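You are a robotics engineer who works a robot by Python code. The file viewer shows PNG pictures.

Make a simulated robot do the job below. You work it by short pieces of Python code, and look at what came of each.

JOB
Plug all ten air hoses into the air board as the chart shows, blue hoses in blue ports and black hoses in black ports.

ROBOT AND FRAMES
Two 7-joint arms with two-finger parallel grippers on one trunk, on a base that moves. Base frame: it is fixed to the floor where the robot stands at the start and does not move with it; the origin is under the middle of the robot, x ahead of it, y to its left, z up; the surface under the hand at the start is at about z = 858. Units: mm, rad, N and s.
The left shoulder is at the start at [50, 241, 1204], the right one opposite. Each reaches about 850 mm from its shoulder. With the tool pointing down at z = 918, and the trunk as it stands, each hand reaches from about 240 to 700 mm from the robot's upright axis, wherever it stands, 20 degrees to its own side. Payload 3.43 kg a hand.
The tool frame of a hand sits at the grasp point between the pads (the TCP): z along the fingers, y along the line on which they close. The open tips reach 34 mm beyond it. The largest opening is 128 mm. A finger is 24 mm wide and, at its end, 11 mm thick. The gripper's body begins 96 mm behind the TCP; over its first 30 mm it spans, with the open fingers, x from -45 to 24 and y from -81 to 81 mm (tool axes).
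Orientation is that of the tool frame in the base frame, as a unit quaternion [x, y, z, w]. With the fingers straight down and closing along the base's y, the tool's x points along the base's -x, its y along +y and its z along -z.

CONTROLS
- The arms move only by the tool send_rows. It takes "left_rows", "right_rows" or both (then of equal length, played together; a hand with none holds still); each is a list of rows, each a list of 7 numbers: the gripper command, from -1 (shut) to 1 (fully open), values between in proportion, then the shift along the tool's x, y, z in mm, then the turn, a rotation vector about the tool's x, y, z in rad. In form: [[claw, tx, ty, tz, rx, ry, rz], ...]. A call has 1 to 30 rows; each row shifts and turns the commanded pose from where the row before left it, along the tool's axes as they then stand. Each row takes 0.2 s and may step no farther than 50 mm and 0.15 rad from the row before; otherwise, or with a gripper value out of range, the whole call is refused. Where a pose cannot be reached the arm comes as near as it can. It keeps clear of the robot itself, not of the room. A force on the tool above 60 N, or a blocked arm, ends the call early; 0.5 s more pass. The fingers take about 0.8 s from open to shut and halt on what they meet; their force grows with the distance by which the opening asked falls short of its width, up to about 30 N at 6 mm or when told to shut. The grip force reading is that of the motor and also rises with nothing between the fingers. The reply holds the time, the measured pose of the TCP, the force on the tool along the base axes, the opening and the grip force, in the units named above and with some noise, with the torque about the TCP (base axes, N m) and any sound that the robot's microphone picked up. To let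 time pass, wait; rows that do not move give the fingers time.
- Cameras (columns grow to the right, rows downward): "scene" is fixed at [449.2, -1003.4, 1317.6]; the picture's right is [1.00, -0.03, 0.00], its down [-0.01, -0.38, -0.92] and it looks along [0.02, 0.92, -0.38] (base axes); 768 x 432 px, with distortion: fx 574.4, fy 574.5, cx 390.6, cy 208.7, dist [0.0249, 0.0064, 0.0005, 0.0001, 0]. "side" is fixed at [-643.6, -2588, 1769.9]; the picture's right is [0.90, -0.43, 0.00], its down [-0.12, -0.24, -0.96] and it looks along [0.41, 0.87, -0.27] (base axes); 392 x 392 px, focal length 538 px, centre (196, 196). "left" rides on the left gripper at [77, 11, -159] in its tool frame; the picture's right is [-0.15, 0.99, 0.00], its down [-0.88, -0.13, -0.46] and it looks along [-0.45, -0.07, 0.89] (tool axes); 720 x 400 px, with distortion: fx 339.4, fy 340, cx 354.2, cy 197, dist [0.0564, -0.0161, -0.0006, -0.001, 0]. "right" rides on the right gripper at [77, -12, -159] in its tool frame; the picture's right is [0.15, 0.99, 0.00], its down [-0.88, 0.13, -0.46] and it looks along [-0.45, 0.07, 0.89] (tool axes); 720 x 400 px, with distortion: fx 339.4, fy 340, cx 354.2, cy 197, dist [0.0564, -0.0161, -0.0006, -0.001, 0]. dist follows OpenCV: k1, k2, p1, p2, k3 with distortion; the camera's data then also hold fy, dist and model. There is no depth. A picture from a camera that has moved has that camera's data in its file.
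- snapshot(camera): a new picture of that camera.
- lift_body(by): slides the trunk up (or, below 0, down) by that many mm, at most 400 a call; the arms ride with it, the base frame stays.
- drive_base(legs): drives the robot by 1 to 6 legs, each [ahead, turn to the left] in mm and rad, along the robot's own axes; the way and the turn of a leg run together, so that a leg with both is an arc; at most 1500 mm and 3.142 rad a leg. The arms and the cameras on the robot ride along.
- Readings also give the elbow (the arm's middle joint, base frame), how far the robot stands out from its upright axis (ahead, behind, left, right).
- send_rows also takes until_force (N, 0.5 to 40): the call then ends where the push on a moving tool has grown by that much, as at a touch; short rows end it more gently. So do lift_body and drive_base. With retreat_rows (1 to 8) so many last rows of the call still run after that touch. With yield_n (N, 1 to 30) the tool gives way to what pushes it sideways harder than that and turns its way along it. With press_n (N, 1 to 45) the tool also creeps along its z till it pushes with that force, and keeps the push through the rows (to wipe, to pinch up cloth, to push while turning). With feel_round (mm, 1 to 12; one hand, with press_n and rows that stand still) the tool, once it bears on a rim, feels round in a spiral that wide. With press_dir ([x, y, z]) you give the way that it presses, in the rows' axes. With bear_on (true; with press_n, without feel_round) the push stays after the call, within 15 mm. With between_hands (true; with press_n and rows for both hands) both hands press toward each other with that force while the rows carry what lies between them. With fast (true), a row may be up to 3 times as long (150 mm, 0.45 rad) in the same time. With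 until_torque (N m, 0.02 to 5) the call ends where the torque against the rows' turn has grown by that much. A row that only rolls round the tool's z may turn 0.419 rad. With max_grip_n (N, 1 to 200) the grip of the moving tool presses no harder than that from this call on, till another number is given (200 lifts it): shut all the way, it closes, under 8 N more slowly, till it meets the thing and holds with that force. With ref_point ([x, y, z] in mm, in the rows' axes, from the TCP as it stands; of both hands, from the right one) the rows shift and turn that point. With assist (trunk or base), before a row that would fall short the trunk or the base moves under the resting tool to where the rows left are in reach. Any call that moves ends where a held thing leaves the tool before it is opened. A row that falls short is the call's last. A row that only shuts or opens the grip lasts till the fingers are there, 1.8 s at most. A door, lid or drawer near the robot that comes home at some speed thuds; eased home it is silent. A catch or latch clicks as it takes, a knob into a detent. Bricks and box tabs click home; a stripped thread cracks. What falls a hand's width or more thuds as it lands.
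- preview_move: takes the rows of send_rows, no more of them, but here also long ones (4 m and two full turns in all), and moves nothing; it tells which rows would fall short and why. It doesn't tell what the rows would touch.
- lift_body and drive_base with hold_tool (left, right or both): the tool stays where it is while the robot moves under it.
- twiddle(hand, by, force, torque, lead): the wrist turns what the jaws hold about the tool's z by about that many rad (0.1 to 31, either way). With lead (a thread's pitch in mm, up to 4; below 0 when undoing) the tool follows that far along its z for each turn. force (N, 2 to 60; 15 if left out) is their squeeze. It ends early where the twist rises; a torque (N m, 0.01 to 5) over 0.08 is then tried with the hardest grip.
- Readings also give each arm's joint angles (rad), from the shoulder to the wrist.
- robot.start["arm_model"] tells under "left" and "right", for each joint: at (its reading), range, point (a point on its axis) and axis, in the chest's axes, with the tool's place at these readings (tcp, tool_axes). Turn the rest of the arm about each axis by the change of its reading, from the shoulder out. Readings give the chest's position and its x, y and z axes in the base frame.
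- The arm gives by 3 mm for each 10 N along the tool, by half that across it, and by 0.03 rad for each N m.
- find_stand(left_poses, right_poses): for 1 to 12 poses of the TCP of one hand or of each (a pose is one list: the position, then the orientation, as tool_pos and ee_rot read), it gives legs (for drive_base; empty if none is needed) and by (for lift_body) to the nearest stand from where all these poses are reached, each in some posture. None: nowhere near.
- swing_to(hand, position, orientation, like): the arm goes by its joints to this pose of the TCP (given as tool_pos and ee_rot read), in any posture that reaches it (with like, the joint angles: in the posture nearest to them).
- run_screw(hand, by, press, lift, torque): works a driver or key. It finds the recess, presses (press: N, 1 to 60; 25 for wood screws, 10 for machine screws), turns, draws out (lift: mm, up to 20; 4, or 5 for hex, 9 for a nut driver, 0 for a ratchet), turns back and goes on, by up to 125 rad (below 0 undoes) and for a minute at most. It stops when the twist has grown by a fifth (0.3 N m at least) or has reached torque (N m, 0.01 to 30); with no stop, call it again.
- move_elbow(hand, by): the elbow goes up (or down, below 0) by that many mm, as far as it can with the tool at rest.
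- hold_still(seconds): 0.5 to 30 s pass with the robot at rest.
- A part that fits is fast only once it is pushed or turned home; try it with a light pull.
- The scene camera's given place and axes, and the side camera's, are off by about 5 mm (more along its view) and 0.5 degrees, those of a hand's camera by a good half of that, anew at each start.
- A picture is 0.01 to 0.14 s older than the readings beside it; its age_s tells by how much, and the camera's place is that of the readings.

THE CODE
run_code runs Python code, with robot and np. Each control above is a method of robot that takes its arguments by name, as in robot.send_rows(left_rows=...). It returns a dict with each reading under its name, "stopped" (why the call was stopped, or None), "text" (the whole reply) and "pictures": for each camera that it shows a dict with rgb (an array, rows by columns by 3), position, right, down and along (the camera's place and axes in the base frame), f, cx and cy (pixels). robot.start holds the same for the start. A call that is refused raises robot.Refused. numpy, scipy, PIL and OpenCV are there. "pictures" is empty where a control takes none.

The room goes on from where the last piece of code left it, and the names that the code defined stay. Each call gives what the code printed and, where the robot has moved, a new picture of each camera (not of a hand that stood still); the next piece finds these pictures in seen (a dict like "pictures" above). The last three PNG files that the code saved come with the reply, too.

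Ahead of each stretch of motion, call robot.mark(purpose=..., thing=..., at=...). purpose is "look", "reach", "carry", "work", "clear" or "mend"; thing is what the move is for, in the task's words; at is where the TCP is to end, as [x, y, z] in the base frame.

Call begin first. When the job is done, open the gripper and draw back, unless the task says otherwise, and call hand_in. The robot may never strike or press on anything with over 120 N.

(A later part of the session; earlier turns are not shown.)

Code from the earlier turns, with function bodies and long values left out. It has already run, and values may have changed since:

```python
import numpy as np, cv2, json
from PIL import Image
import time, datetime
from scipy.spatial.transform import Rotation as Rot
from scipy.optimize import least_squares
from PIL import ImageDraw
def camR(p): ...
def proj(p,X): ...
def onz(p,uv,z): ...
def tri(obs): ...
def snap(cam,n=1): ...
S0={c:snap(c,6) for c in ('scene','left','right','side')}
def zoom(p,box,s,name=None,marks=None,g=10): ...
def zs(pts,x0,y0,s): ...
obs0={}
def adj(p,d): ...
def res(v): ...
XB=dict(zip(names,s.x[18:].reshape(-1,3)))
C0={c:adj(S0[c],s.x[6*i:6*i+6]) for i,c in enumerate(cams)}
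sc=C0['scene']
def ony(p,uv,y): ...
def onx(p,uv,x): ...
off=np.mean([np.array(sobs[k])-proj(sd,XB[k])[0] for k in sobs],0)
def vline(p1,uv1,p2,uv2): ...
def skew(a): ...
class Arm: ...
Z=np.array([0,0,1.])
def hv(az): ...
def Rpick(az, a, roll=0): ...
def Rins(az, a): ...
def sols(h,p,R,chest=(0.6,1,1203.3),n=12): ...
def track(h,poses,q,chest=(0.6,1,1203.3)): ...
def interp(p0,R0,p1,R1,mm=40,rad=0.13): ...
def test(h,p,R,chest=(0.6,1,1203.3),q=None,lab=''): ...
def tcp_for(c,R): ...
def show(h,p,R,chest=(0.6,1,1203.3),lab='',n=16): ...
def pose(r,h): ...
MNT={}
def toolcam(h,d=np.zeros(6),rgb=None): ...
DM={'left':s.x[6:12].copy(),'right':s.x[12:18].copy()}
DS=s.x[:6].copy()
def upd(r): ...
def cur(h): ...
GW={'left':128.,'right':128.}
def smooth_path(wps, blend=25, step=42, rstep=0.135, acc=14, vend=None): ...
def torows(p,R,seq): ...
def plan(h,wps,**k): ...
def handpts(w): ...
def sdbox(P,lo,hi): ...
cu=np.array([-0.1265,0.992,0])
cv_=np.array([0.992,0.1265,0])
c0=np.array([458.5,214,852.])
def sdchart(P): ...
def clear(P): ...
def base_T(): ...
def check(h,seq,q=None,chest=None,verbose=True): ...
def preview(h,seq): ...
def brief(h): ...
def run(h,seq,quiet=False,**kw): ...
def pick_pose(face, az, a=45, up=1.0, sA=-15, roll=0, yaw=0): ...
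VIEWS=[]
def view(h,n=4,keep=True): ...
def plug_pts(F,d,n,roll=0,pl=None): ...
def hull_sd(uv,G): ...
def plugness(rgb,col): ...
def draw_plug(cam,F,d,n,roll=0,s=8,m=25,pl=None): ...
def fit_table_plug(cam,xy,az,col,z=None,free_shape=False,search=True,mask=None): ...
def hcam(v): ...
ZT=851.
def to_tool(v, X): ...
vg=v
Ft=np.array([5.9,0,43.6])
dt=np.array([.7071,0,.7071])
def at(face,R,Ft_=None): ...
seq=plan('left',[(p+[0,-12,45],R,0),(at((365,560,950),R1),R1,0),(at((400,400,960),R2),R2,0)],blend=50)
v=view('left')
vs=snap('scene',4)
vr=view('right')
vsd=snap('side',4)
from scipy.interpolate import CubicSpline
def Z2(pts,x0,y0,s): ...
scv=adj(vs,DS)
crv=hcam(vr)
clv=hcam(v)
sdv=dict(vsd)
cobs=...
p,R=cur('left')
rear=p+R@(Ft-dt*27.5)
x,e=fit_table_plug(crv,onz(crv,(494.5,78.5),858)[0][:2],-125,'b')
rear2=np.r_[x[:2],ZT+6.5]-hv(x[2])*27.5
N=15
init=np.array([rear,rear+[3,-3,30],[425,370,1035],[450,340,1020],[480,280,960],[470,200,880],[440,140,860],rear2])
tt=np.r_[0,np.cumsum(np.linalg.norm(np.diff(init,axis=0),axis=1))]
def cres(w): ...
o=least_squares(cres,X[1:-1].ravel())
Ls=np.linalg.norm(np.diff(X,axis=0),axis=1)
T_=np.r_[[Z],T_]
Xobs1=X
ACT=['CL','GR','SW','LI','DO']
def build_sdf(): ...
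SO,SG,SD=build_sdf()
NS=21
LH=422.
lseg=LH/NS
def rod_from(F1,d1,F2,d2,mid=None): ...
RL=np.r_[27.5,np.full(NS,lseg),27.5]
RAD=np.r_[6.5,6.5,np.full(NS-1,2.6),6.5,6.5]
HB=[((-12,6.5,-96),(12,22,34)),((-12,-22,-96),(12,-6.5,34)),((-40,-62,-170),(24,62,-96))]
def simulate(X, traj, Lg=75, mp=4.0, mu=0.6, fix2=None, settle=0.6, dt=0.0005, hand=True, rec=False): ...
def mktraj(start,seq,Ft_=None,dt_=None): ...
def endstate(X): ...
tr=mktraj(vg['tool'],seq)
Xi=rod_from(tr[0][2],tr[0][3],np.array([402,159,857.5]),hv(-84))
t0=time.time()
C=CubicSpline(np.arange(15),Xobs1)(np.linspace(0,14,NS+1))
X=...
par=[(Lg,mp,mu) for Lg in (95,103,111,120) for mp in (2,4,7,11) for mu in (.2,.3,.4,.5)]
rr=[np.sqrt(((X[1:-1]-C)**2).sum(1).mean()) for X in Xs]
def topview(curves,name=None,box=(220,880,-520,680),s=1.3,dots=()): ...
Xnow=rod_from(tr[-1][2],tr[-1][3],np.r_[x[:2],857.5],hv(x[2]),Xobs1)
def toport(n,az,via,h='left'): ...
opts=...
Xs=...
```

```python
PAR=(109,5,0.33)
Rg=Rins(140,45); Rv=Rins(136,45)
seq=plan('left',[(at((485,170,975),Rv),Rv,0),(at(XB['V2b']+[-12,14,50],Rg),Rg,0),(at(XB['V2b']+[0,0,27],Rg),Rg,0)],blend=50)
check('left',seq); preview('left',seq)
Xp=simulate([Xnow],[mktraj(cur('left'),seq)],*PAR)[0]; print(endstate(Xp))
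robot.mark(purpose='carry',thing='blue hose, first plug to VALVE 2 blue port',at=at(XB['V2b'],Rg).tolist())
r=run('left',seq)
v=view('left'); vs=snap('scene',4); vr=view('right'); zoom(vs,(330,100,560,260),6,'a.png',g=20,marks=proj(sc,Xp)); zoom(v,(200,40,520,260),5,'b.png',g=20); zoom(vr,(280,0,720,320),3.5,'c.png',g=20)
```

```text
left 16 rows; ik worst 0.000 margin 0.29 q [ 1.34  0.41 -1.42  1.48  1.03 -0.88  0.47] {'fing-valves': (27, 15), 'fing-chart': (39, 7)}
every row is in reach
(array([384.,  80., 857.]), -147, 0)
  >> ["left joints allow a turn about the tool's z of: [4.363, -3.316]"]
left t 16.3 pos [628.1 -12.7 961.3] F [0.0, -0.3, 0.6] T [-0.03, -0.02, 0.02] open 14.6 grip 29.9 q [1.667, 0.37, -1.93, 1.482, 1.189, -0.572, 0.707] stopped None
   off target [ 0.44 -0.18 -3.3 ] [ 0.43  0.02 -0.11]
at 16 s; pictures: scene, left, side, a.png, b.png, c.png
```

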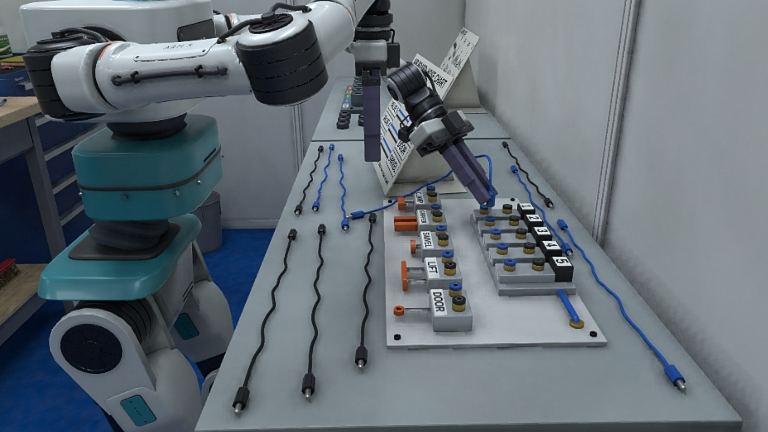

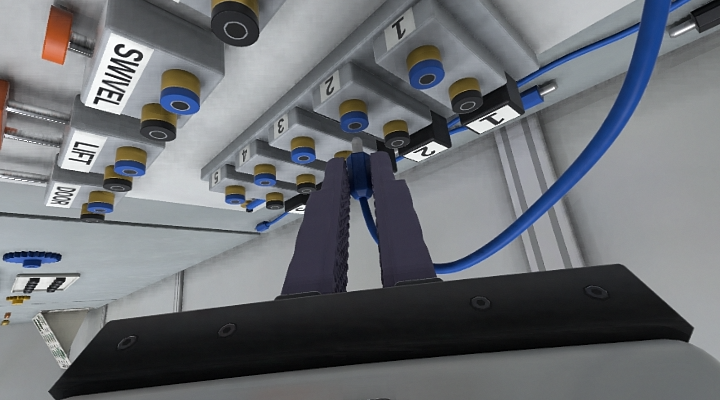

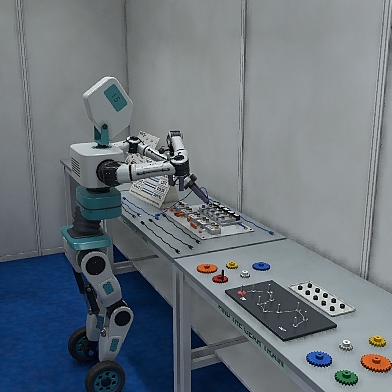

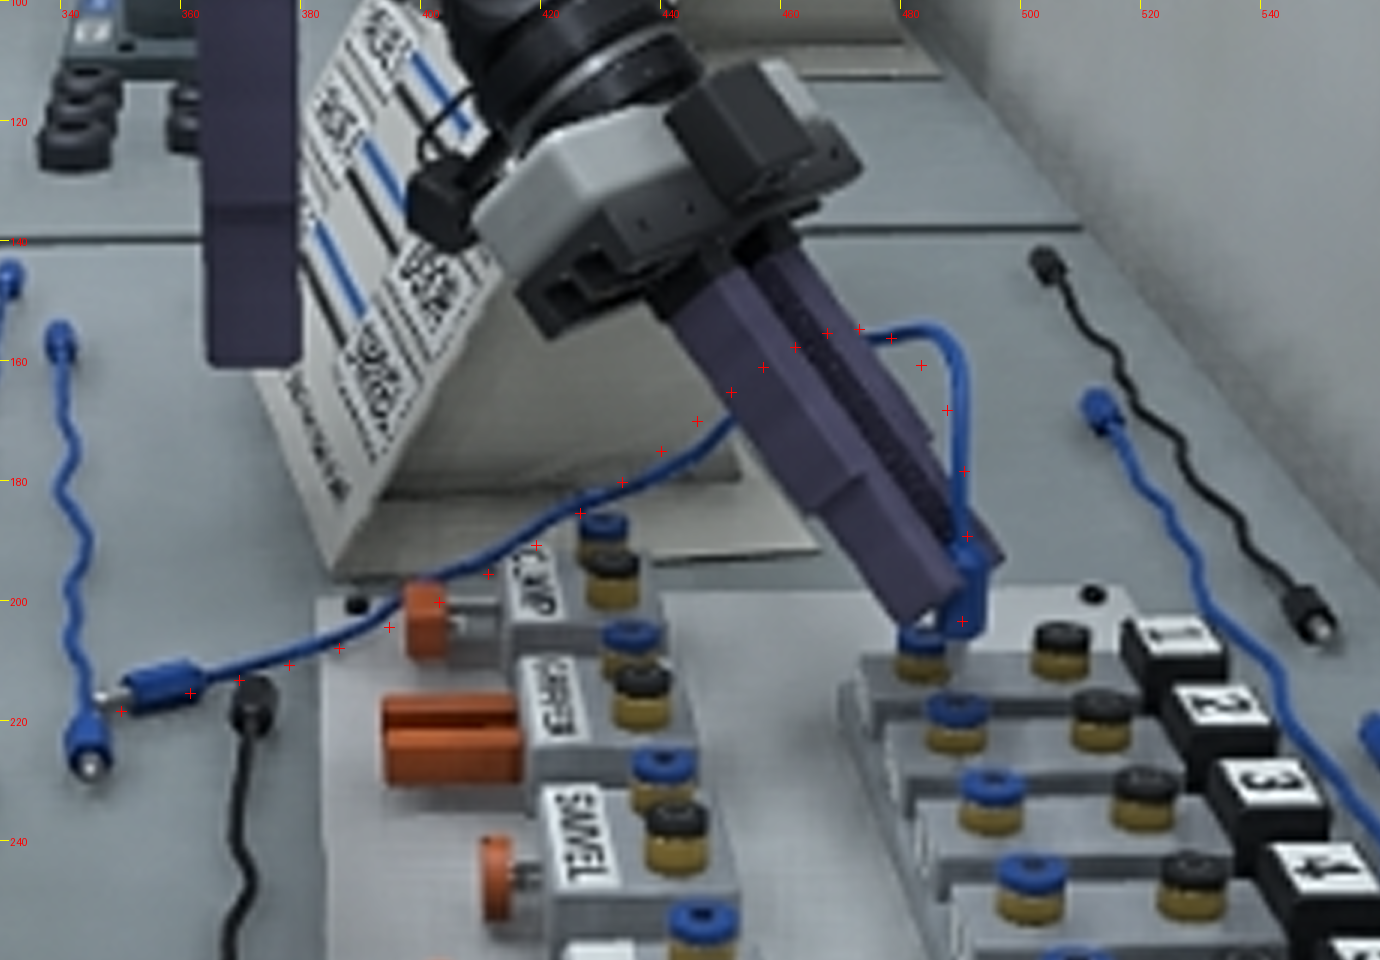

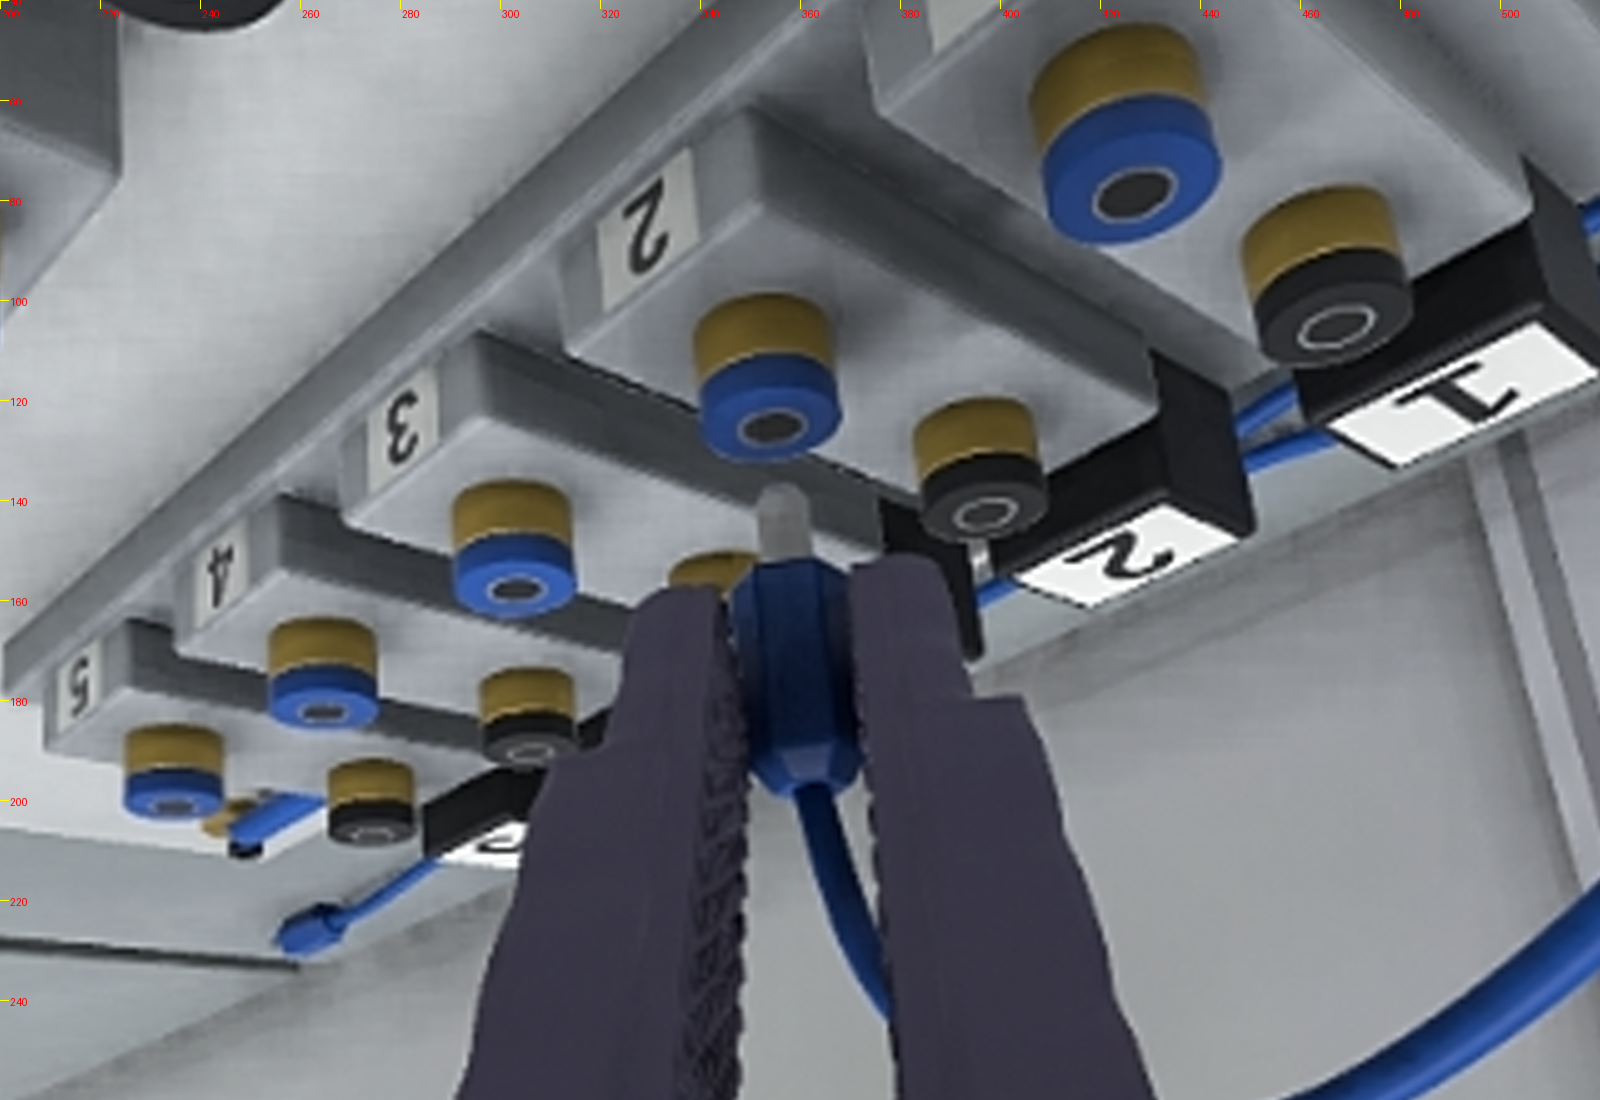

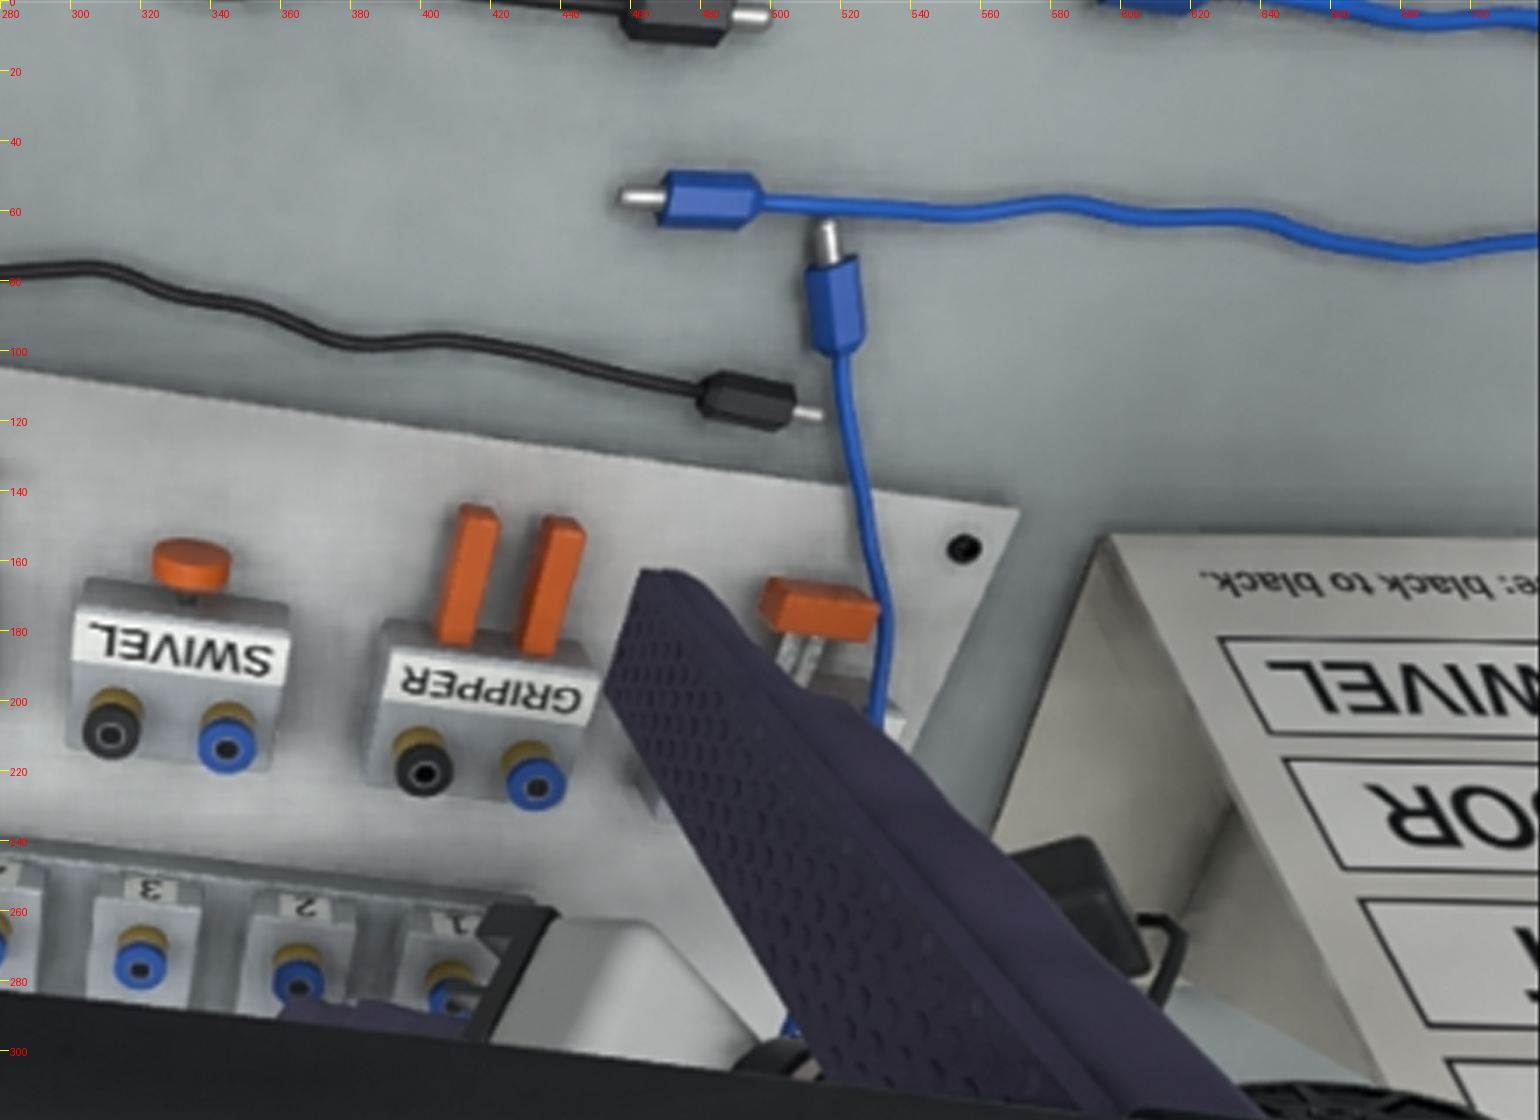

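```python
from scipy.ndimage import map_coordinates
from scipy.signal import fftconvolve
PORTS=[n for n in XB if n[-1] in 'bk']
def patch(cam,c,hw=14,res=0.2):
    a_=np.arange(-hw,hw+1e-6,res); U,V=np.meshgrid(a_,a_,indexing='ij')
    uv=proj(cam,np.c_[c[0]+U.ravel(),c[1]+V.ravel(),np.full(U.size,c[2])]).astype(np.float32)
    return cv2.remap(cam['rgb'],uv[:,0].reshape(U.shape),uv[:,1].reshape(U.shape),cv2.INTER_CUBIC).astype(np.float32),a_
def find_port(cam,n,c=None,srch=6):
    c=XB[n] if c is None else c; uv=proj(cam,c)[0]; H,W=cam['rgb'].shape[:2]
    if (c-cam['position'])@cam['along']<40 or not(6<uv[0]<W-6 and 6<uv[1]<H-6): return None
    res=0.2; I,a_=patch(cam,c,7+srch,res); t=np.arange(-7,7+1e-6,res); r=np.hypot(*np.meshgrid(t,t)); mk=(r<6.8).astype(np.float32)
    # blur of the template as one pixel looks on the port's plane
    J=np.c_[proj(cam,c+[1,0,0])[0]-uv,proj(cam,c+[0,1,0])[0]-uv]; Ci=np.linalg.inv(J.T@J)*0.65**2
    U,V=np.meshgrid(t,t,indexing='ij'); P=np.stack([U,V],-1); k=np.exp(-.5*np.einsum('...i,ij,...j',P,np.linalg.inv(Ci),P)); k/=k.sum()
    ring=fftconvolve(((r>3.3)&(r<4.1))*1.,k,'same'); hole=fftconvolve((r<=3.3)*1.,k,'same')
    lum=I@np.array([.3,.59,.11],np.float32)
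    T=(ring*0.8-hole*(0.75 if n[-1]=='b' else 0.08)).astype(np.float32)
    S=cv2.matchTemplate(lum,T,cv2.TM_CCOEFF_NORMED,mask=mk); S=np.nan_to_num(S,posinf=0,neginf=0); i,j=np.unravel_index(S.argmax(),S.shape)
    if min(i,j)==0 or max(i,j)==S.shape[0]-1: return None
    di=.5*(S[i-1,j]-S[i+1,j])/(S[i-1,j]-2*S[i,j]+S[i+1,j]); dj=.5*(S[i,j-1]-S[i,j+1])/(S[i,j-1]-2*S[i,j]+S[i,j+1])
    X=c+[(i+di)*res-srch,(j+dj)*res-srch,0]
    return proj(cam,X)[0],S[i,j],X-c
def find_ports(cam,thr=0.72,srch=6,names_=None,verbose=False):
    o={}
    for n in (names_ or PORTS):
        f=find_port(cam,n,srch=srch)
        if f is not None:
            if verbose: print(n,f[0],round(float(f[1]),2),f[2][:2])
            if f[1]>thr: o[n]=f[0]
    return o
def pnp(cam,o,sp=2.,sr=0.008,sig=0.25):
    ns=list(o); U=np.array([o[n] for n in ns]); X=np.array([XB[n] for n in ns])
    f=lambda d:np.r_[((proj(adj(cam,d),X)-U)/sig).ravel(),d[:3]/sp,d[3:]/sr]
    s_=least_squares(f,np.zeros(6),x_scale=[1,1,1,.003,.003,.003],loss='cauchy',f_scale=2.); c=adj(cam,s_.x)
    return c,s_.x,dict(zip(ns,np.linalg.norm(proj(c,X)-U,axis=1).round(2)))
cl=hcam(v); o=find_ports(cl,srch=9,verbose=True,thr=0.8); c,d,e=pnp(cl,o); print(d,e)
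o=find_ports(c,srch=3,verbose=True); c,d,e=pnp(cl,o); print(d[:3],np.degrees(d[3:]),e)
zoom(v,(60,0,520,240),3.8,'a.png',g=20,marks=list(o.values()))
```

```text
GRk [234.84  31.79] 0.31 [ 1.61 -4.17]
LIb [129.42 171.54] 0.79 [ 1.47 -7.55]
LIk [116.97 187.6 ] 0.67 [ 1.43 -8.82]
SWb [180.81 105.48] 0.63 [ 1.98 -4.4 ]
SWk [157.2  134.48] 0.46 [ 1.39 -5.67]
V1b [427.66  78.64] 0.6 [ 3.96 -2.18]
V1k [466.88 105.65] 0.52 [ 4.39 -2.8 ]
V2b [354.45 125.41] 0.73 [ 3.46 -3.83]
V2k [397.18 142.6 ] 0.61 [ 4.32 -4.05]
V3b [303.17 157.9 ] 0.81 [ 3.48 -5.04]
V3k [350.48 167.83] 0.36 [5.66 0.29]
V4b [264.67 182.43] 0.86 [ 3.79 -6.97]
V4k [306.16 190.6 ] 0.76 [ 5.27 -6.9 ]
V5b [234.85 201.42] 0.8 [ 4.38 -8.73]
V5k [274.4  206.92] 0.69 [ 4.97 -8.18]
[ 0.5  -1.26 -0.19  0.   -0.    0.  ] {'V3b': np.float64(0.05), 'V4b': np.float64(0.19), 'V5b': np.float64(0.12)}
DOb [ 99.37 209.98] 0.87 [-0.71  1.46]
DOk [ 92.06 220.29] 0.61 [-0.2   2.28]
GRk [234.65  31.47] 0.33 [ 0.31 -1.14]
LIb [129.49 171.56] 0.83 [-0.24 -0.25]
LIk [117.05 187.64] 0.72 [-0.38 -0.31]
SWb [180.3 105.4] 0.67 [ 0.35 -0.14]
SWk [157.68 134.5 ] 0.55 [ 0.1  -0.23]
V1b [426.58  79.06] 0.64 [ 1.13 -0.38]
V1k [467.28 105.5 ] 0.6 [ 0.97 -0.16]
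V2b [354.44 125.43] 0.76 [ 0.43 -0.26]
V2k [397.14 142.62] 0.68 [ 0.3  -0.43]
V3b [303.21 157.91] 0.84 [0.06 0.02]
V4b [264.67 182.44] 0.87 [-0.08 -0.18]
V4k [306.14 190.62] 0.8 [0.2  0.05]
V5b [234.84 201.38] 0.81 [0.01 0.2 ]
V5k [274.46 206.92] 0.71 [-0.55  0.88]
[ 0.39 -2.38  0.66] [ 0.1  -0.08  0.02] {'DOb': np.float64(0.3), 'LIb': np.float64(0.12), 'LIk': np.float64(0.18), 'V2b': np.float64(0.13), 'V3b': np.float64(0.16), 'V4b': np.float64(0.11), 'V4k': np.float64(0.17), 'V5b': np.float64(0.27)}
at 16 s; pictures: a.png
```

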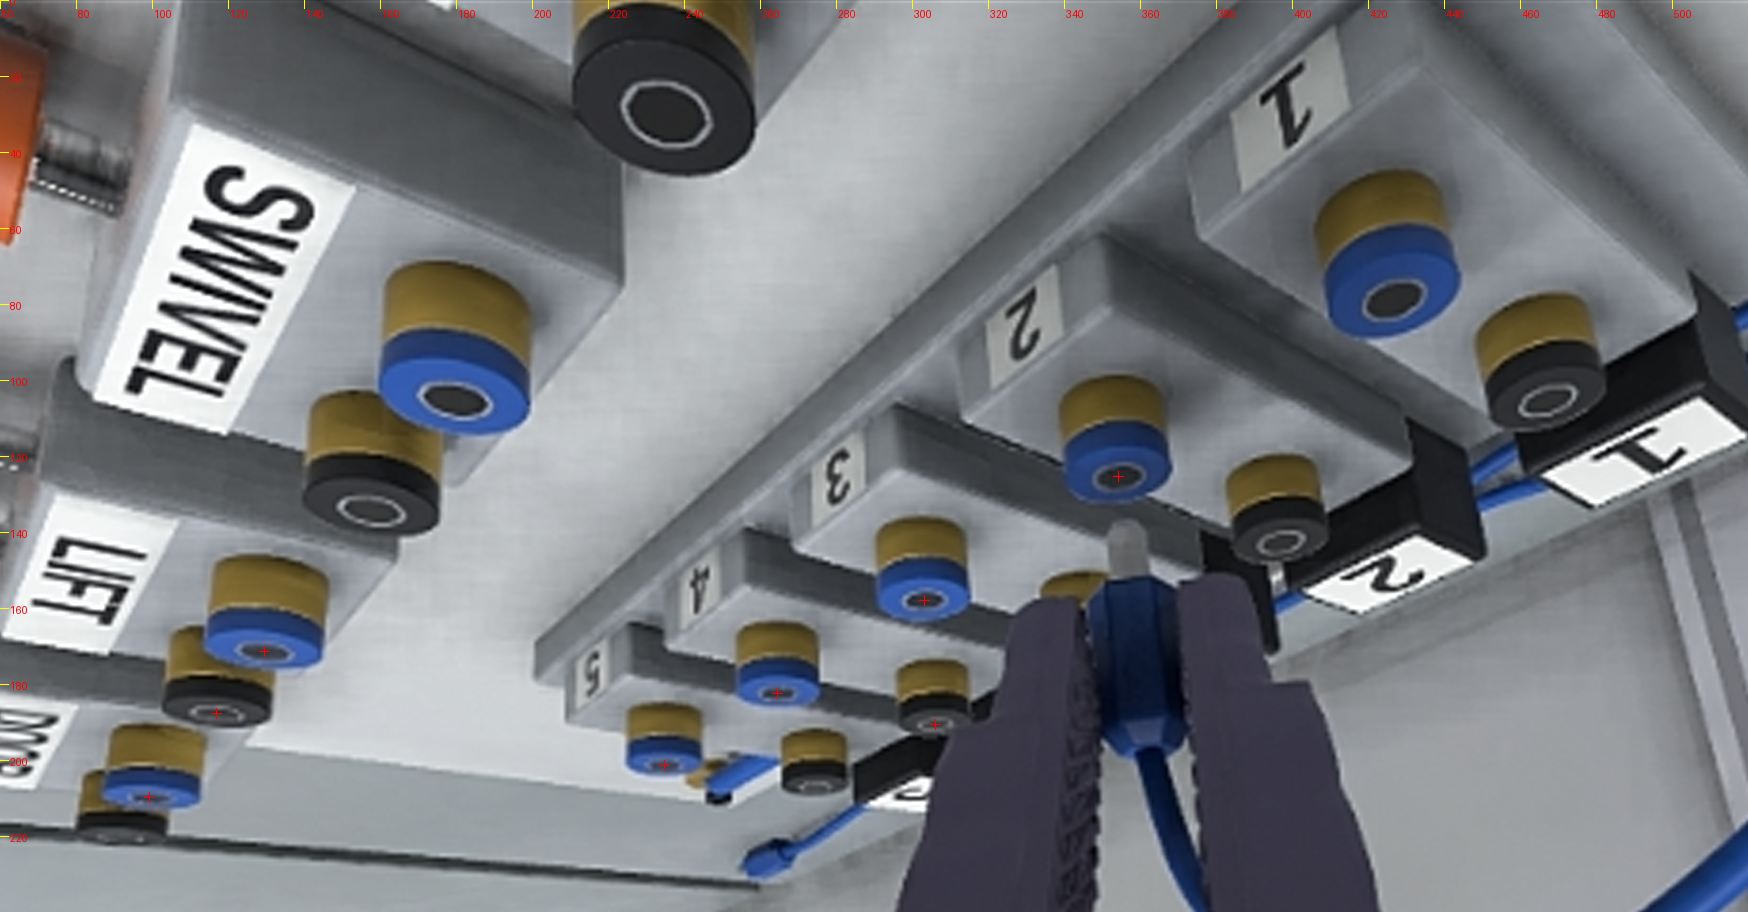

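```python
for n,uv in (('GRk',(60+666/3.8,113/3.8)),('SWb',(60+455/3.8,400/3.8))):
    cc=onz(c,uv,XB[n][2])[0]; I,a_=patch(c,cc,11,0.1); r_=np.hypot(*np.meshgrid(a_,a_)); lum=I@[.3,.59,.11]
    print(n,cc-XB[n],[(round(q,2),int(lum[abs(r_-q)<.08].mean())) for q in np.arange(2.5,10.5,.25)])
```

```text
GRk [0.17 0.03 0.  ] [(np.float64(2.5), 40), (np.float64(2.75), 39), (np.float64(3.0), 38), (np.float64(3.25), 35), (np.float64(3.5), 37), (np.float64(3.75), 59), (np.float64(4.0), 98), (np.float64(4.25), 126), (np.float64(4.5), 114), (np.float64(4.75), 80), (np.float64(5.0), 53), (np.float64(5.25), 44), (np.float64(5.5), 44), (np.float64(5.75), 45), (np.float64(6.0), 45), (np.float64(6.25), 45), (np.float64(6.5), 45), (np.float64(6.75), 45), (np.float64(7.0), 45), (np.float64(7.25), 45), (np.float64(7.5), 45), (np.float64(7.75), 45), (np.float64(8.0), 44), (np.float64(8.25), 43), (np.float64(8.5), 43), (np.float64(8.75), 44), (np.float64(9.0), 50), (np.float64(9.25), 67), (np.float64(9.5), 90), (np.float64(9.75), 102), (np.float64(10.0), 104), (np.float64(10.25), 105)]
SWb [0.25 0.18 0.  ] [(np.float64(2.5), 46), (np.float64(2.75), 43), (np.float64(3.0), 41), (np.float64(3.25), 45), (np.float64(3.5), 59), (np.float64(3.75), 88), (np.float64(4.0), 120), (np.float64(4.25), 141), (np.float64(4.5), 136), (np.float64(4.75), 117), (np.float64(5.0), 99), (np.float64(5.25), 90), (np.float64(5.5), 87), (np.float64(5.75), 87), (np.float64(6.0), 87), (np.float64(6.25), 88), (np.float64(6.5), 89), (np.float64(6.75), 88), (np.float64(7.0), 88), (np.float64(7.25), 88), (np.float64(7.5), 88), (np.float64(7.75), 88), (np.float64(8.0), 89), (np.float64(8.25), 91), (np.float64(8.5), 93), (np.float64(8.75), 96), (np.float64(9.0), 99), (np.float64(9.25), 102), (np.float64(9.5), 106), (np.float64(9.75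), 109), (np.float64(10.0), 108), (np.float64(10.25), 108)]
at 16 s; pictures: none, as the robot has not moved
```

```python
def find_port(cam,n,c=None,srch=6):
    c=XB[n] if c is None else c; uv=proj(cam,c)[0]; H,W=cam['rgb'].shape[:2]
    if (c-cam['position'])@cam['along']<40 or not(6<uv[0]<W-6 and 6<uv[1]<H-6): return None
    res=0.2; I,a_=patch(cam,c,7+srch,res); t=np.arange(-7,7+1e-6,res); r=np.hypot(*np.meshgrid(t,t)); mk=(r<6.9).astype(np.float32)
    J=np.c_[proj(cam,c+[1,0,0])[0]-uv,proj(cam,c+[0,1,0])[0]-uv]; Ci=np.linalg.inv(J.T@J)*0.62**2
    U,V=np.meshgrid(t,t,indexing='ij'); P=np.stack([U,V],-1); k=np.exp(-.5*np.einsum('...i,ij,...j',P,np.linalg.inv(Ci),P)); k/=k.sum()
    ring=fftconvolve(((r>3.95)&(r<4.65))*1.,k,'same'); hole=fftconvolve((r<=3.95)*1.,k,'same')
    lum=I@np.array([.3,.59,.11],np.float32)
    T=(ring*(0.8 if n[-1]=='b' else 1)-hole*(0.55 if n[-1]=='b' else 0.06)).astype(np.float32)
    S=cv2.matchTemplate(lum,T,cv2.TM_CCOEFF_NORMED,mask=mk); S=np.nan_to_num(S,posinf=0,neginf=0); i,j=np.unravel_index(S.argmax(),S.shape)
    if min(i,j)==0 or max(i,j)==S.shape[0]-1: return None
    di=.5*(S[i-1,j]-S[i+1,j])/(S[i-1,j]-2*S[i,j]+S[i+1,j]); dj=.5*(S[i,j-1]-S[i,j+1])/(S[i,j-1]-2*S[i,j]+S[i,j+1])
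    X=c+[(i+di)*res-srch,(j+dj)*res-srch,0]
    return proj(cam,X)[0],S[i,j],X-c
oL=find_ports(c,srch=3,verbose=True,thr=0.85)
print('right0'); oR0=find_ports(C0['right'],srch=3,verbose=True,thr=0.88)
print('left0'); oL0=find_ports(C0['left'],srch=3,verbose=True,thr=0.88)
print('right now'); oR1=find_ports(hcam(vr),srch=3,verbose=False,thr=0.88); print(len(oR1), vr['position'])
for w in VIEWS:
    p,R=w['tool']; print(w['h'],w['t'],R.T@(w['position']-p),np.degrees(Rot.from_matrix(MNT[w['h']][1].T@R.T@camR(w)).as_rotvec()),w['position'],p)
```

```text
DOb [ 99.68 209.98] 0.9 [-0.01  0.9 ]
DOk [ 91.71 220.22] 0.69 [0.04 1.37]
GRk [235.39  30.25] 0.95 [ 0.32 -0.19]
LIb [129.57 171.57] 0.94 [ 0.13 -0.09]
LIk [117.14 187.74] 0.82 [ 0.1  -0.57]
SWb [179.85 105.33] 0.92 [0.31 0.16]
SWk [157.84 134.46] 0.93 [0.38 0.24]
V1b [426.79  78.94] 0.91 [ 0.45 -0.31]
V1k [467.23 105.42] 0.92 [-0.14 -0.23]
V2b [354.5  125.51] 0.87 [ 0.08 -0.15]
V2k [397.02 142.69] 0.92 [-0.36 -0.44]
V3b [303.33 157.97] 0.92 [-0.01  0.2 ]
V4b [264.74 182.4 ] 0.89 [-0.04 -0.  ]
V4k [306.11 190.61] 0.82 [0.16 0.02]
V5b [234.86 201.37] 0.87 [ 0.29 -0.01]
V5k [274.53 207.1 ] 0.61 [ 0.15 -0.01]
right0
CLb [520.13 237.7 ] 0.38 [2.73 0.96]
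DOk [116.71 186.23] 0.94 [0.11 0.61]
GRb [433.47 224.89] 0.97 [0.07 0.07]
GRk [401.28 221.  ] 0.96 [ 0.15 -0.14]
LIb [252.49 202.59] 0.97 [-0.16 -0.41]
LIk [217.55 198.58] 0.57 [ 0.12 -0.68]
SWb [344.76 214.09] 0.98 [0.27 0.01]
SWk [311.58 210.01] 0.96 [0.35 0.02]
V1b [409.82 287.04] 0.98 [ 0.58 -0.11]
V1k [404.32 311.66] 0.29 [-2.05  1.55]
V2b [365.35 281.98] 0.98 [ 0.15 -0.03]
V2k [361.88 307.95] 0.13 [-0.85  2.01]
V3b [319.89 277.02] 0.98 [ 0.24 -0.09]
V4b [273.61 272.1 ] 0.98 [0.22 0.04]
V4k [272.9  297.55] 0.24 [-2.88  1.09]
V5b [225.9  267.04] 0.98 [0.14 0.09]
V5k [225.41 294.55] 0.23 [-0.25 -1.12]
left0
CLb [317.41 217.31] 0.94 [ 0.43 -0.07]
CLk [293.69 220.12] 0.93 [ 0.06 -0.17]
DOb [ 62.16 249.81] 0.79 [ 0.31 -0.19]
DOk [ 39.3  252.82] 0.85 [ 0.59 -0.19]
GRb [252.75 225.38] 0.62 [ 0.19 -0.43]
LIb [125.44 241.79] 0.35 [ 0.35 -0.75]
SWb [189.69 233.97] 0.14 [1.18 0.58]
SWk [165.56 236.47] 0.94 [ 0.22 -0.43]
V1b [264.39 273.01] 0.95 [ 0.94 -0.48]
V1k [271.21 292.95] 0.92 [ 0.82 -0.26]
V2b [231.22 277.04] 0.94 [ 0.6  -0.68]
V2k [239.15 296.72] 0.9 [ 0.43 -0.6 ]
V3b [198.42 279.97] 0.62 [-1.59  0.45]
V5b [132.25 289.81] 0.28 [ 2.05 -1.96]
right now
10 [ 356.5  -89.  1243.8]
left 4.0 [  76.68   12.17 -159.43] [ 0.04  0.05 -0.05] [ 374.6  537.4 1104.8] [355.5 593.6 937.7]
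left 7.9 [  77.02   13.74 -159.24] [-0.03  0.06  0.17] [ 371.   550.7 1049.6] [350.5 606.7 882.5]
left 8.9 [  77.29   12.18 -158.83] [-0.13  0.18  0.05] [ 372.8  549.8 1051.4] [353.9 605.5 884.4]
left 12.6 [  77.32   12.37 -160.08] [ 0.17 -0.08 -0.  ] [ 298.3  567.  1052.5] [384.  422.  994.3]
right 12.6 [  76.4  -11.8 -157. ] [ 0.  0. -0.] [ 357.1  -89.3 1243.3] [ 433.5  -77.5 1086.3]
left 16.3 [  76.46   11.33 -159.9 ] [-0.15  0.15 -0.04] [ 507.6  103.2 1021.2] [628.1 -12.7 961.3]
right 16.3 [  77.4  -11.7 -158.8] [0.04 0.07 0.05] [ 356.5  -89.  1243.8] [ 433.9  -77.3 1085. ]
at 16 s; pictures: none, as the robot has not moved
```

```python
for h,ty in (('left',11.5),('right',-11.6)):
    Rs_=Rot.from_matrix([w['tool'][1].T@camR(w) for w in VIEWS if w['h']==h]+[MNT[h][1]]).mean().as_matrix()
    MNT[h]=(np.array([77,ty,-159.]),Rs_)
def tool_from(v):
    t,Rm=MNT[v['h']]; R=camR(v)@Rm.T; return v['position']-R@t,R
FT={'left':[((1,-64.1),(253.5,169.1)),((-1,-64.1),(263.7,202.5)),((1,64.1),(464.6,140.3)),((-1,64.1),(465.0,175.5)),
            ((1,-22.05),(320.2,160.0)),((-1,-22.05),(327.5,194.0)),((1,22.05),(393.6,149.8)),((1,-16.3),(329.3,158.7)),((-1,-16.3),(336.9,193.1)),((1,16.3),(384.6,150.6))],
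    'right':[((1,-64),(238.7,131.2)),((1,64),(463.0,162.4)),((-1,64),(452.5,197.8))]}
S0['left']['h']='left'; S0['right']['h']='right'
BAV=[(S0['left'],{**oL0,**{k:obs0['left'][k] for k in ('sNL','sFL','sNR')}}),(S0['right'],{**oR0,**{k:obs0['right'][k] for k in ('sNL','sNR')}}),(v,oL),(vr,oR1)]
def layout(b):
    x0,y0,z0,yaw,pv,xb,xk,pa,sp,dz,yv,sx0,sx1,sy,sz=b; L={}
    for i,n in enumerate(ACT): L[n+'b']=(0,(2-i)*pa+sp/2,0); L[n+'k']=(0,(2-i)*pa-sp/2,0)
    for i in range(5): L[f'V{i+1}b']=(xb,(2-i)*pv+yv,dz); L[f'V{i+1}k']=(xk,(2-i)*pv+yv,dz)
    L.update(sNL=(sx0,sy,sz),sNR=(sx0,-sy,sz),sFL=(sx1,sy,sz),sFR=(sx1,-sy,sz))
    R=Rot.from_rotvec([0,0,yaw]).as_matrix(); return {k:R@np.array(p_)+[x0,y0,z0] for k,p_ in L.items()}
BP=np.array([553.5,-87.5,902.7,0,57.8,94.5,139.3,103.6,37.7,0,0,-86.8,182.2,254,-41.7]); FP=np.array([11.5,33.7,0.3])
def bundle(verbose=True):
    global BP,FP,DS,sc
    nv=len(BAV)
    def unpack(w): return w[:15],{'left':w[15:21],'right':w[21:27]},w[27:33],w[33:36],w[36:].reshape(nv,6)
    def f(w):
        b,dm,ds,fp,dv=unpack(w); L=layout(b); r=[]
        for (vv,o),d in zip(BAV,dv):
            c=adj(adj(vv,dm[vv['h']]),d); r+=list(((proj(c,[L[n] for n in o])-np.array(list(o.values())))/np.array([[.15 if n[0]!='s' else .5] for n in o])).ravel()); r+=list(d[:3]/0.5)+list(d[3:]/0.0015)
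        o={k:u for k,u in obs0['scene'].items() if k in L}; r+=list(((proj(adj(S0['scene'],ds),[L[n] for n in o])-np.array(list(o.values())))/.25).ravel())
        r+=list(ds[:3]/5)+list(ds[3:]/.009)
        for h in dm:
            r+=list(dm[h][:3]/3.5)+list(dm[h][3:]/.005); c=toolcam(h,dm[h])
            r+=list(((proj(c,[(sx*fp[0],y+np.sign(y)*fp[2],fp[1]) for (sx,y),_ in FT[h]])-np.array([u for _,u in FT[h]]))/.6).ravel())
        r+=list((fp-[11.5,33.7,0.3])/[.7,.7,.5]); return np.array(r)
    w0=np.r_[BP,DM['left'],DM['right'],DS,FP,np.zeros(6*nv)]
    s_=least_squares(f,w0,x_scale='jac',loss='soft_l1',f_scale=2); BP,dm,DS,FP,dv=unpack(s_.x); DM.update(dm); XB.update(layout(BP)); sc=adj(S0['scene'],DS)
    sg=np.sqrt(np.diag(np.linalg.inv(s_.jac.T@s_.jac)))
    if verbose:
        print('cost',s_.cost,len(s_.fun)); print('board',BP,'yaw deg',np.degrees(BP[3]),'\n sig',sg[:15]); print('fp',FP)
        for h in dm: print(h,dm[h][:3],np.degrees(dm[h][3:]))
        print('sig mounts',sg[15:18],sg[21:24]); print('views',np.c_[dv[:,:3],np.degrees(dv[:,3:])])
bundle()
# the plug in the hand, from the picture at the grasp
def grasp_fit(vg,xy,az,col):
    c=hcam(vg); x,e=fit_table_plug(c,xy,az,col,z=ZT+6.5); p,R=tool_from(vg)
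    return R.T@(np.r_[x[:2],ZT+6.5]-p),R.T@hv(x[2]),x,e
for w in VIEWS[:3]:
    p,R=tool_from(w); print(grasp_fit(w,(349,639),96.4,'b'),'corner',p+R@np.array([-FP[0],0,FP[1]]))
```

```text
cost 29.56861462517775 209
board [553.01 -87.71 902.99   0.    57.9   94.94 139.82 103.73  37.9    0.05  -0.1  -86.88 183.21 254.29 -42.04] yaw deg 0.03714288278365753 
 sig [0.62 0.5  0.9  0.   0.11 0.21 0.32 0.19 0.11 0.17 0.08 0.28 0.55 0.51 0.29]
fp [11.76 32.99  0.62]
left [-2.77 -3.21 -6.01] [-0.08 -0.26 -0.02]
right [ 2.27 -0.14  5.67] [0.01 0.   0.24]
sig mounts [0.38 0.52 0.78] [0.42 0.63 0.82]
views [[-0.11  0.08 -0.03 -0.03 -0.08 -0.06]
 [ 0.36  0.26 -0.44 -0.02  0.06  0.04]
 [-0.79 -0.65 -0.01  0.07 -0.03  0.06]
 [-0.02  0.54  0.25 -0.06 -0.02 -0.01]]
(array([-22.7 ,  -1.31,  90.75]), array([ 0.71, -0.  ,  0.71]), array([349.38, 640.77,  96.32]), np.float64(0.0617249996071016)) corner [354.45 608.15 906.16]
(array([ 7.46,  0.03, 42.99]), array([0.71, 0.  , 0.71]), array([348.63, 642.17,  96.46]), np.float64(0.08101030599046895)) corner [350.97 621.64 851.01]
(array([ 6.66, -0.02, 44.45]), array([0.71, 0.01, 0.7 ]), array([350.71, 641.39,  96.33]), np.float64(0.14562010013998264)) corner [353.2  620.4  852.65]
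at 16 s; pictures: none, as the robot has not moved
```

```python
xw=grasp_fit(VIEWS[1],(349,639),96.4,'b')[2]; p,R=tool_from(vg); Ft=R.T@(np.r_[xw[:2],ZT+6.5]-p); print(Ft); Ft[1]=0
dt=R.T@hv(96.4); dt[1]=0; dt/=np.linalg.norm(dt); nt=np.array([dt[2],0,-dt[0]])
def locate(v,srch=8,thr=0.84):
    cl=hcam(v); o=find_ports(cl,srch=srch,thr=thr)
    if len(o)<2: return cl,o,None
    c,d,e=pnp(cl,o); o=find_ports(c,srch=2.5,thr=thr); c,d,e=pnp(cl,o,sp=1.0,sr=0.003,sig=0.15); return c,o,(d,e)
def true_tool(c,h):
    t=toolcam(h,DM[h]); R=camR(c)@camR(t).T; return c['position']-R@t['position'],R
c,o,(d,e)=locate(v); print(d[:3],np.degrees(d[3:]),e)
p,R=true_tool(c,'left'); F=p+R@Ft; print('face-port',F-XB['V2b'],'axis',R@dt)
im1=draw_plug(c,F,R@dt,R@nt,m=22); im2=draw_plug(adj(vs,DS),F,R@dt,R@nt,m=14)
Image.fromarray(np.hstack([np.array(im1)[:690,:690],np.array(im2)[:690,:690]])).save('a.png')
```

```text
[ 7.38 -1.99 45.17]
[-0.8  -0.65 -0.01] [ 0.07 -0.03  0.05] {'DOb': np.float64(0.06), 'GRk': np.float64(0.05), 'LIb': np.float64(0.14), 'SWb': np.float64(0.05), 'SWk': np.float64(0.05), 'V1b': np.float64(0.06), 'V1k': np.float64(0.12), 'V2b': np.float64(0.05), 'V2k': np.float64(0.1), 'V3b': np.float64(0.12), 'V4b': np.float64(0.2), 'V5b': np.float64(0.05)}
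face-port [-0.14 -0.05 21.51] axis [-0.    0.01 -1.  ]
at 16 s; pictures: a.png
```

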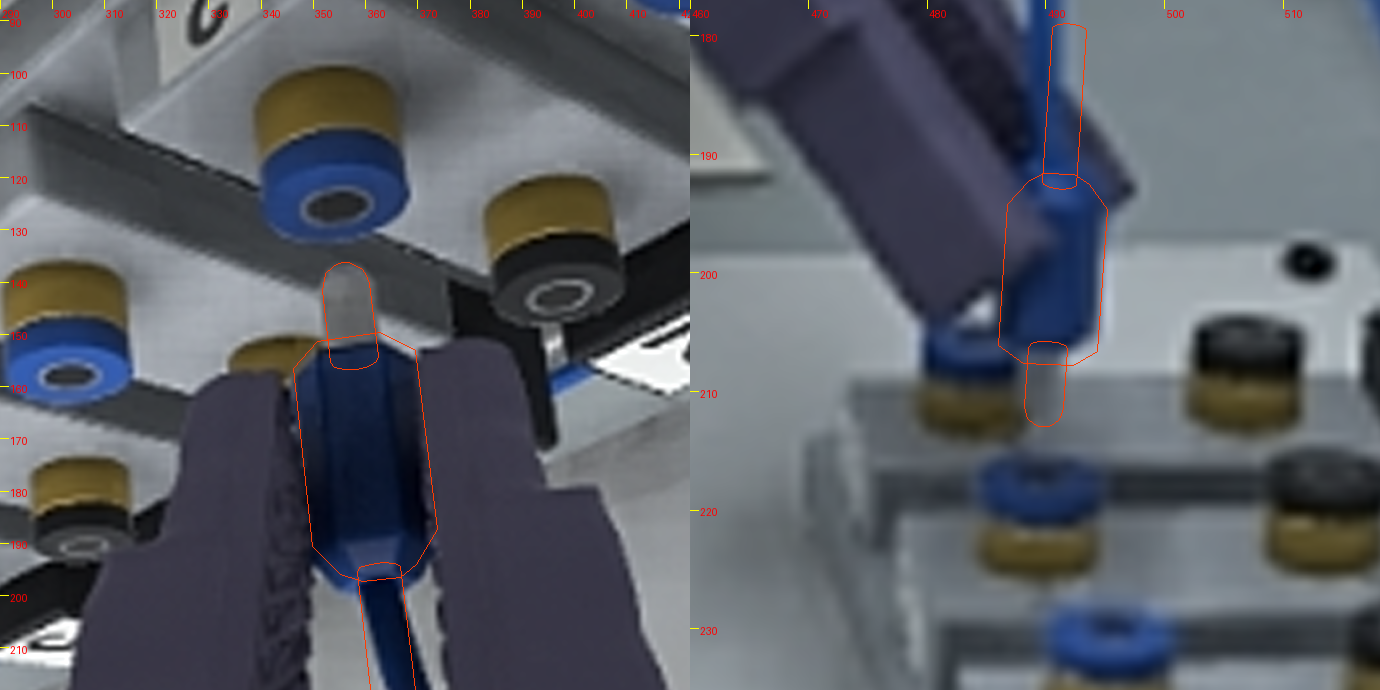

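```python
def rel_rows(R,steps,w):
    return [[float(np.clip(w/64-1,-1,1))]+[float(x) for x in R.T@np.array(s_,float)]+[0,0,0] for s_ in steps]
def send(h,rows,**kw):
    r=upd(robot.send_rows(**{h+'_rows':rows},**kw)); GW[h]=(rows[-1][0]+1)*64
    known=('time','left_','right_','trunk travel','robot x','stands out','chest ','left joints allow','right joints allow')
    extra=[l for l in r['text'].split('\n') if not l.startswith(known)]
    if extra: print('  >>',extra)
    brief(h); return r
def gap(h,n,show=True):
    v=view(h); c,o,de=locate(v); p,R=true_tool(c,h); F=p+R@Ft
    print('face-port',F-XB[n],'axis',R@dt,'ports',len(o),None if de is None else de[0][:3])
    if show:
        vs=snap('scene',4); im1=draw_plug(c,F,R@dt,R@nt,m=22); im2=draw_plug(adj(vs,DS),F,R@dt,R@nt,m=14)
        Image.fromarray(np.hstack([np.array(im1)[:690,:690],np.array(im2)[:690,:690]])).save('a.png')
    return v,c,p,R,F-XB[n]
robot.mark(purpose='work',thing='blue hose, first plug into VALVE 2 blue port',at=(p-Z*22).tolist())
r=send('left',rel_rows(R,[(0.3,0,-4)]+[(0,0,-4)]*2+[(0,0,-2.5)]*6,0),until_force=12)
v,c,p,R,g=gap('left','V2b')
```

```text
left t 18.4 pos [626.8 -11.8 941.4] F [-2.2, 1.6, 10.2] T [-0.17, -0.11, 0.02] open 14.6 grip 29.8 q [1.616, 0.37, -1.929, 1.466, 1.117, -0.543, 0.737] stopped None
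face-port [ 0.54 -0.37  2.84] axis [ 0.01 -0.   -1.  ] ports 10 [-1.43  0.26  1.41]
at 18 s; pictures: scene, left, side, a.png
```

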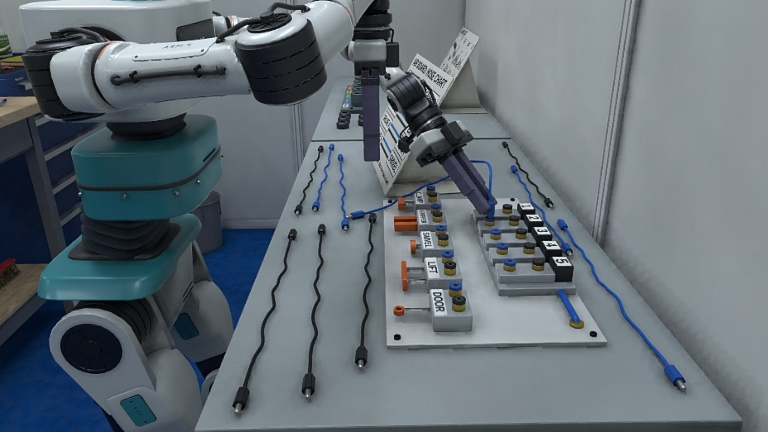

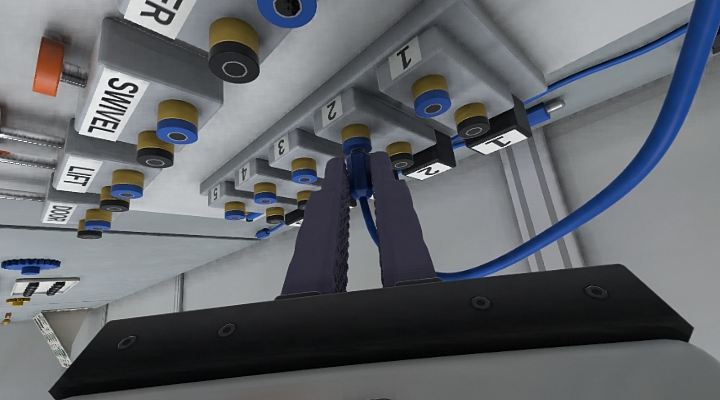

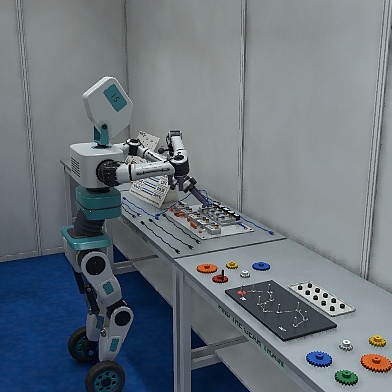

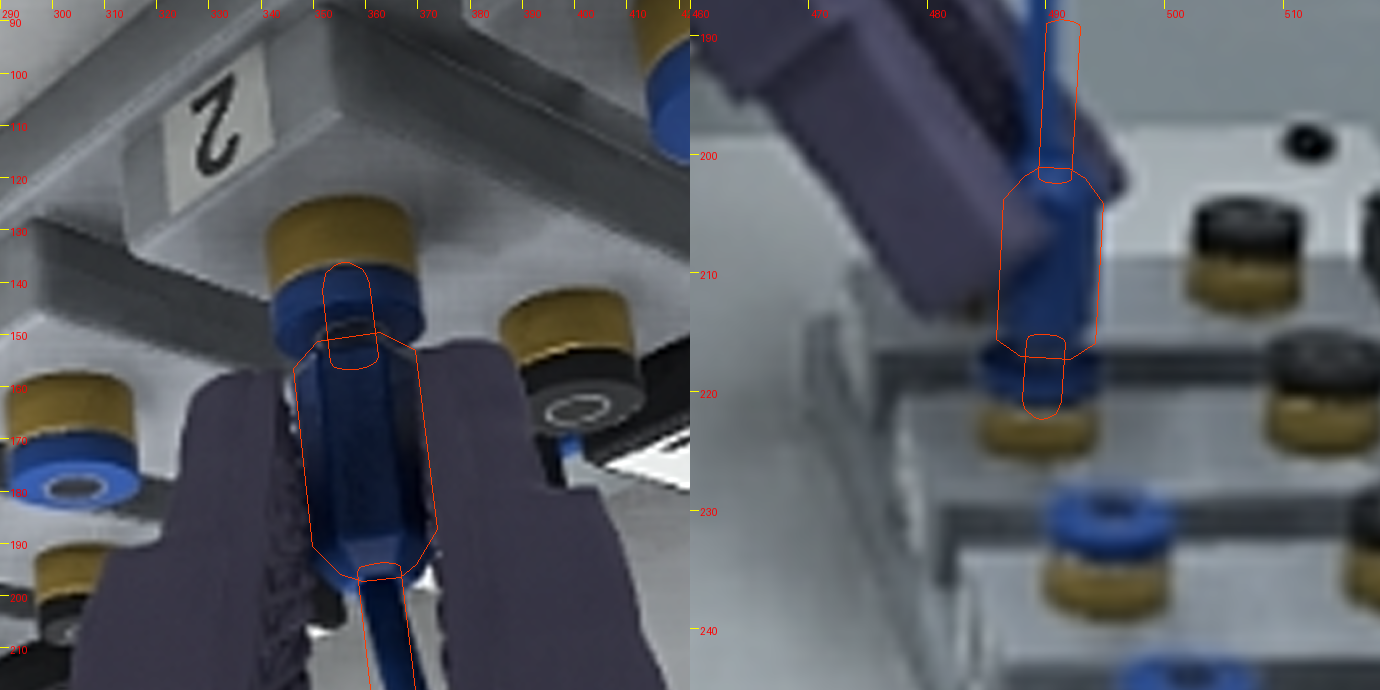

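```python
r=send('left',rel_rows(R,[hv(140)*0.25-Z*1.5]*7,0),until_force=14)
v,c,p,R,g=gap('left','V2b')
```

```text
>> ['heard: snap']
left t 20.1 pos [625.8 -12.1 937. ] F [-2.3, 0.2, 18.7] T [-0.25, -0.22, 0.02] open 14.6 grip 29.6 q [1.595, 0.375, -1.923, 1.466, 1.075, -0.531, 0.757] stopped None
face-port [ 0.75 -0.56 -2.05] axis [ 0.02 -0.01 -1.  ] ports 9 [-0.4   0.84  0.94]
at 20 s; pictures: scene, left, side, a.png
```

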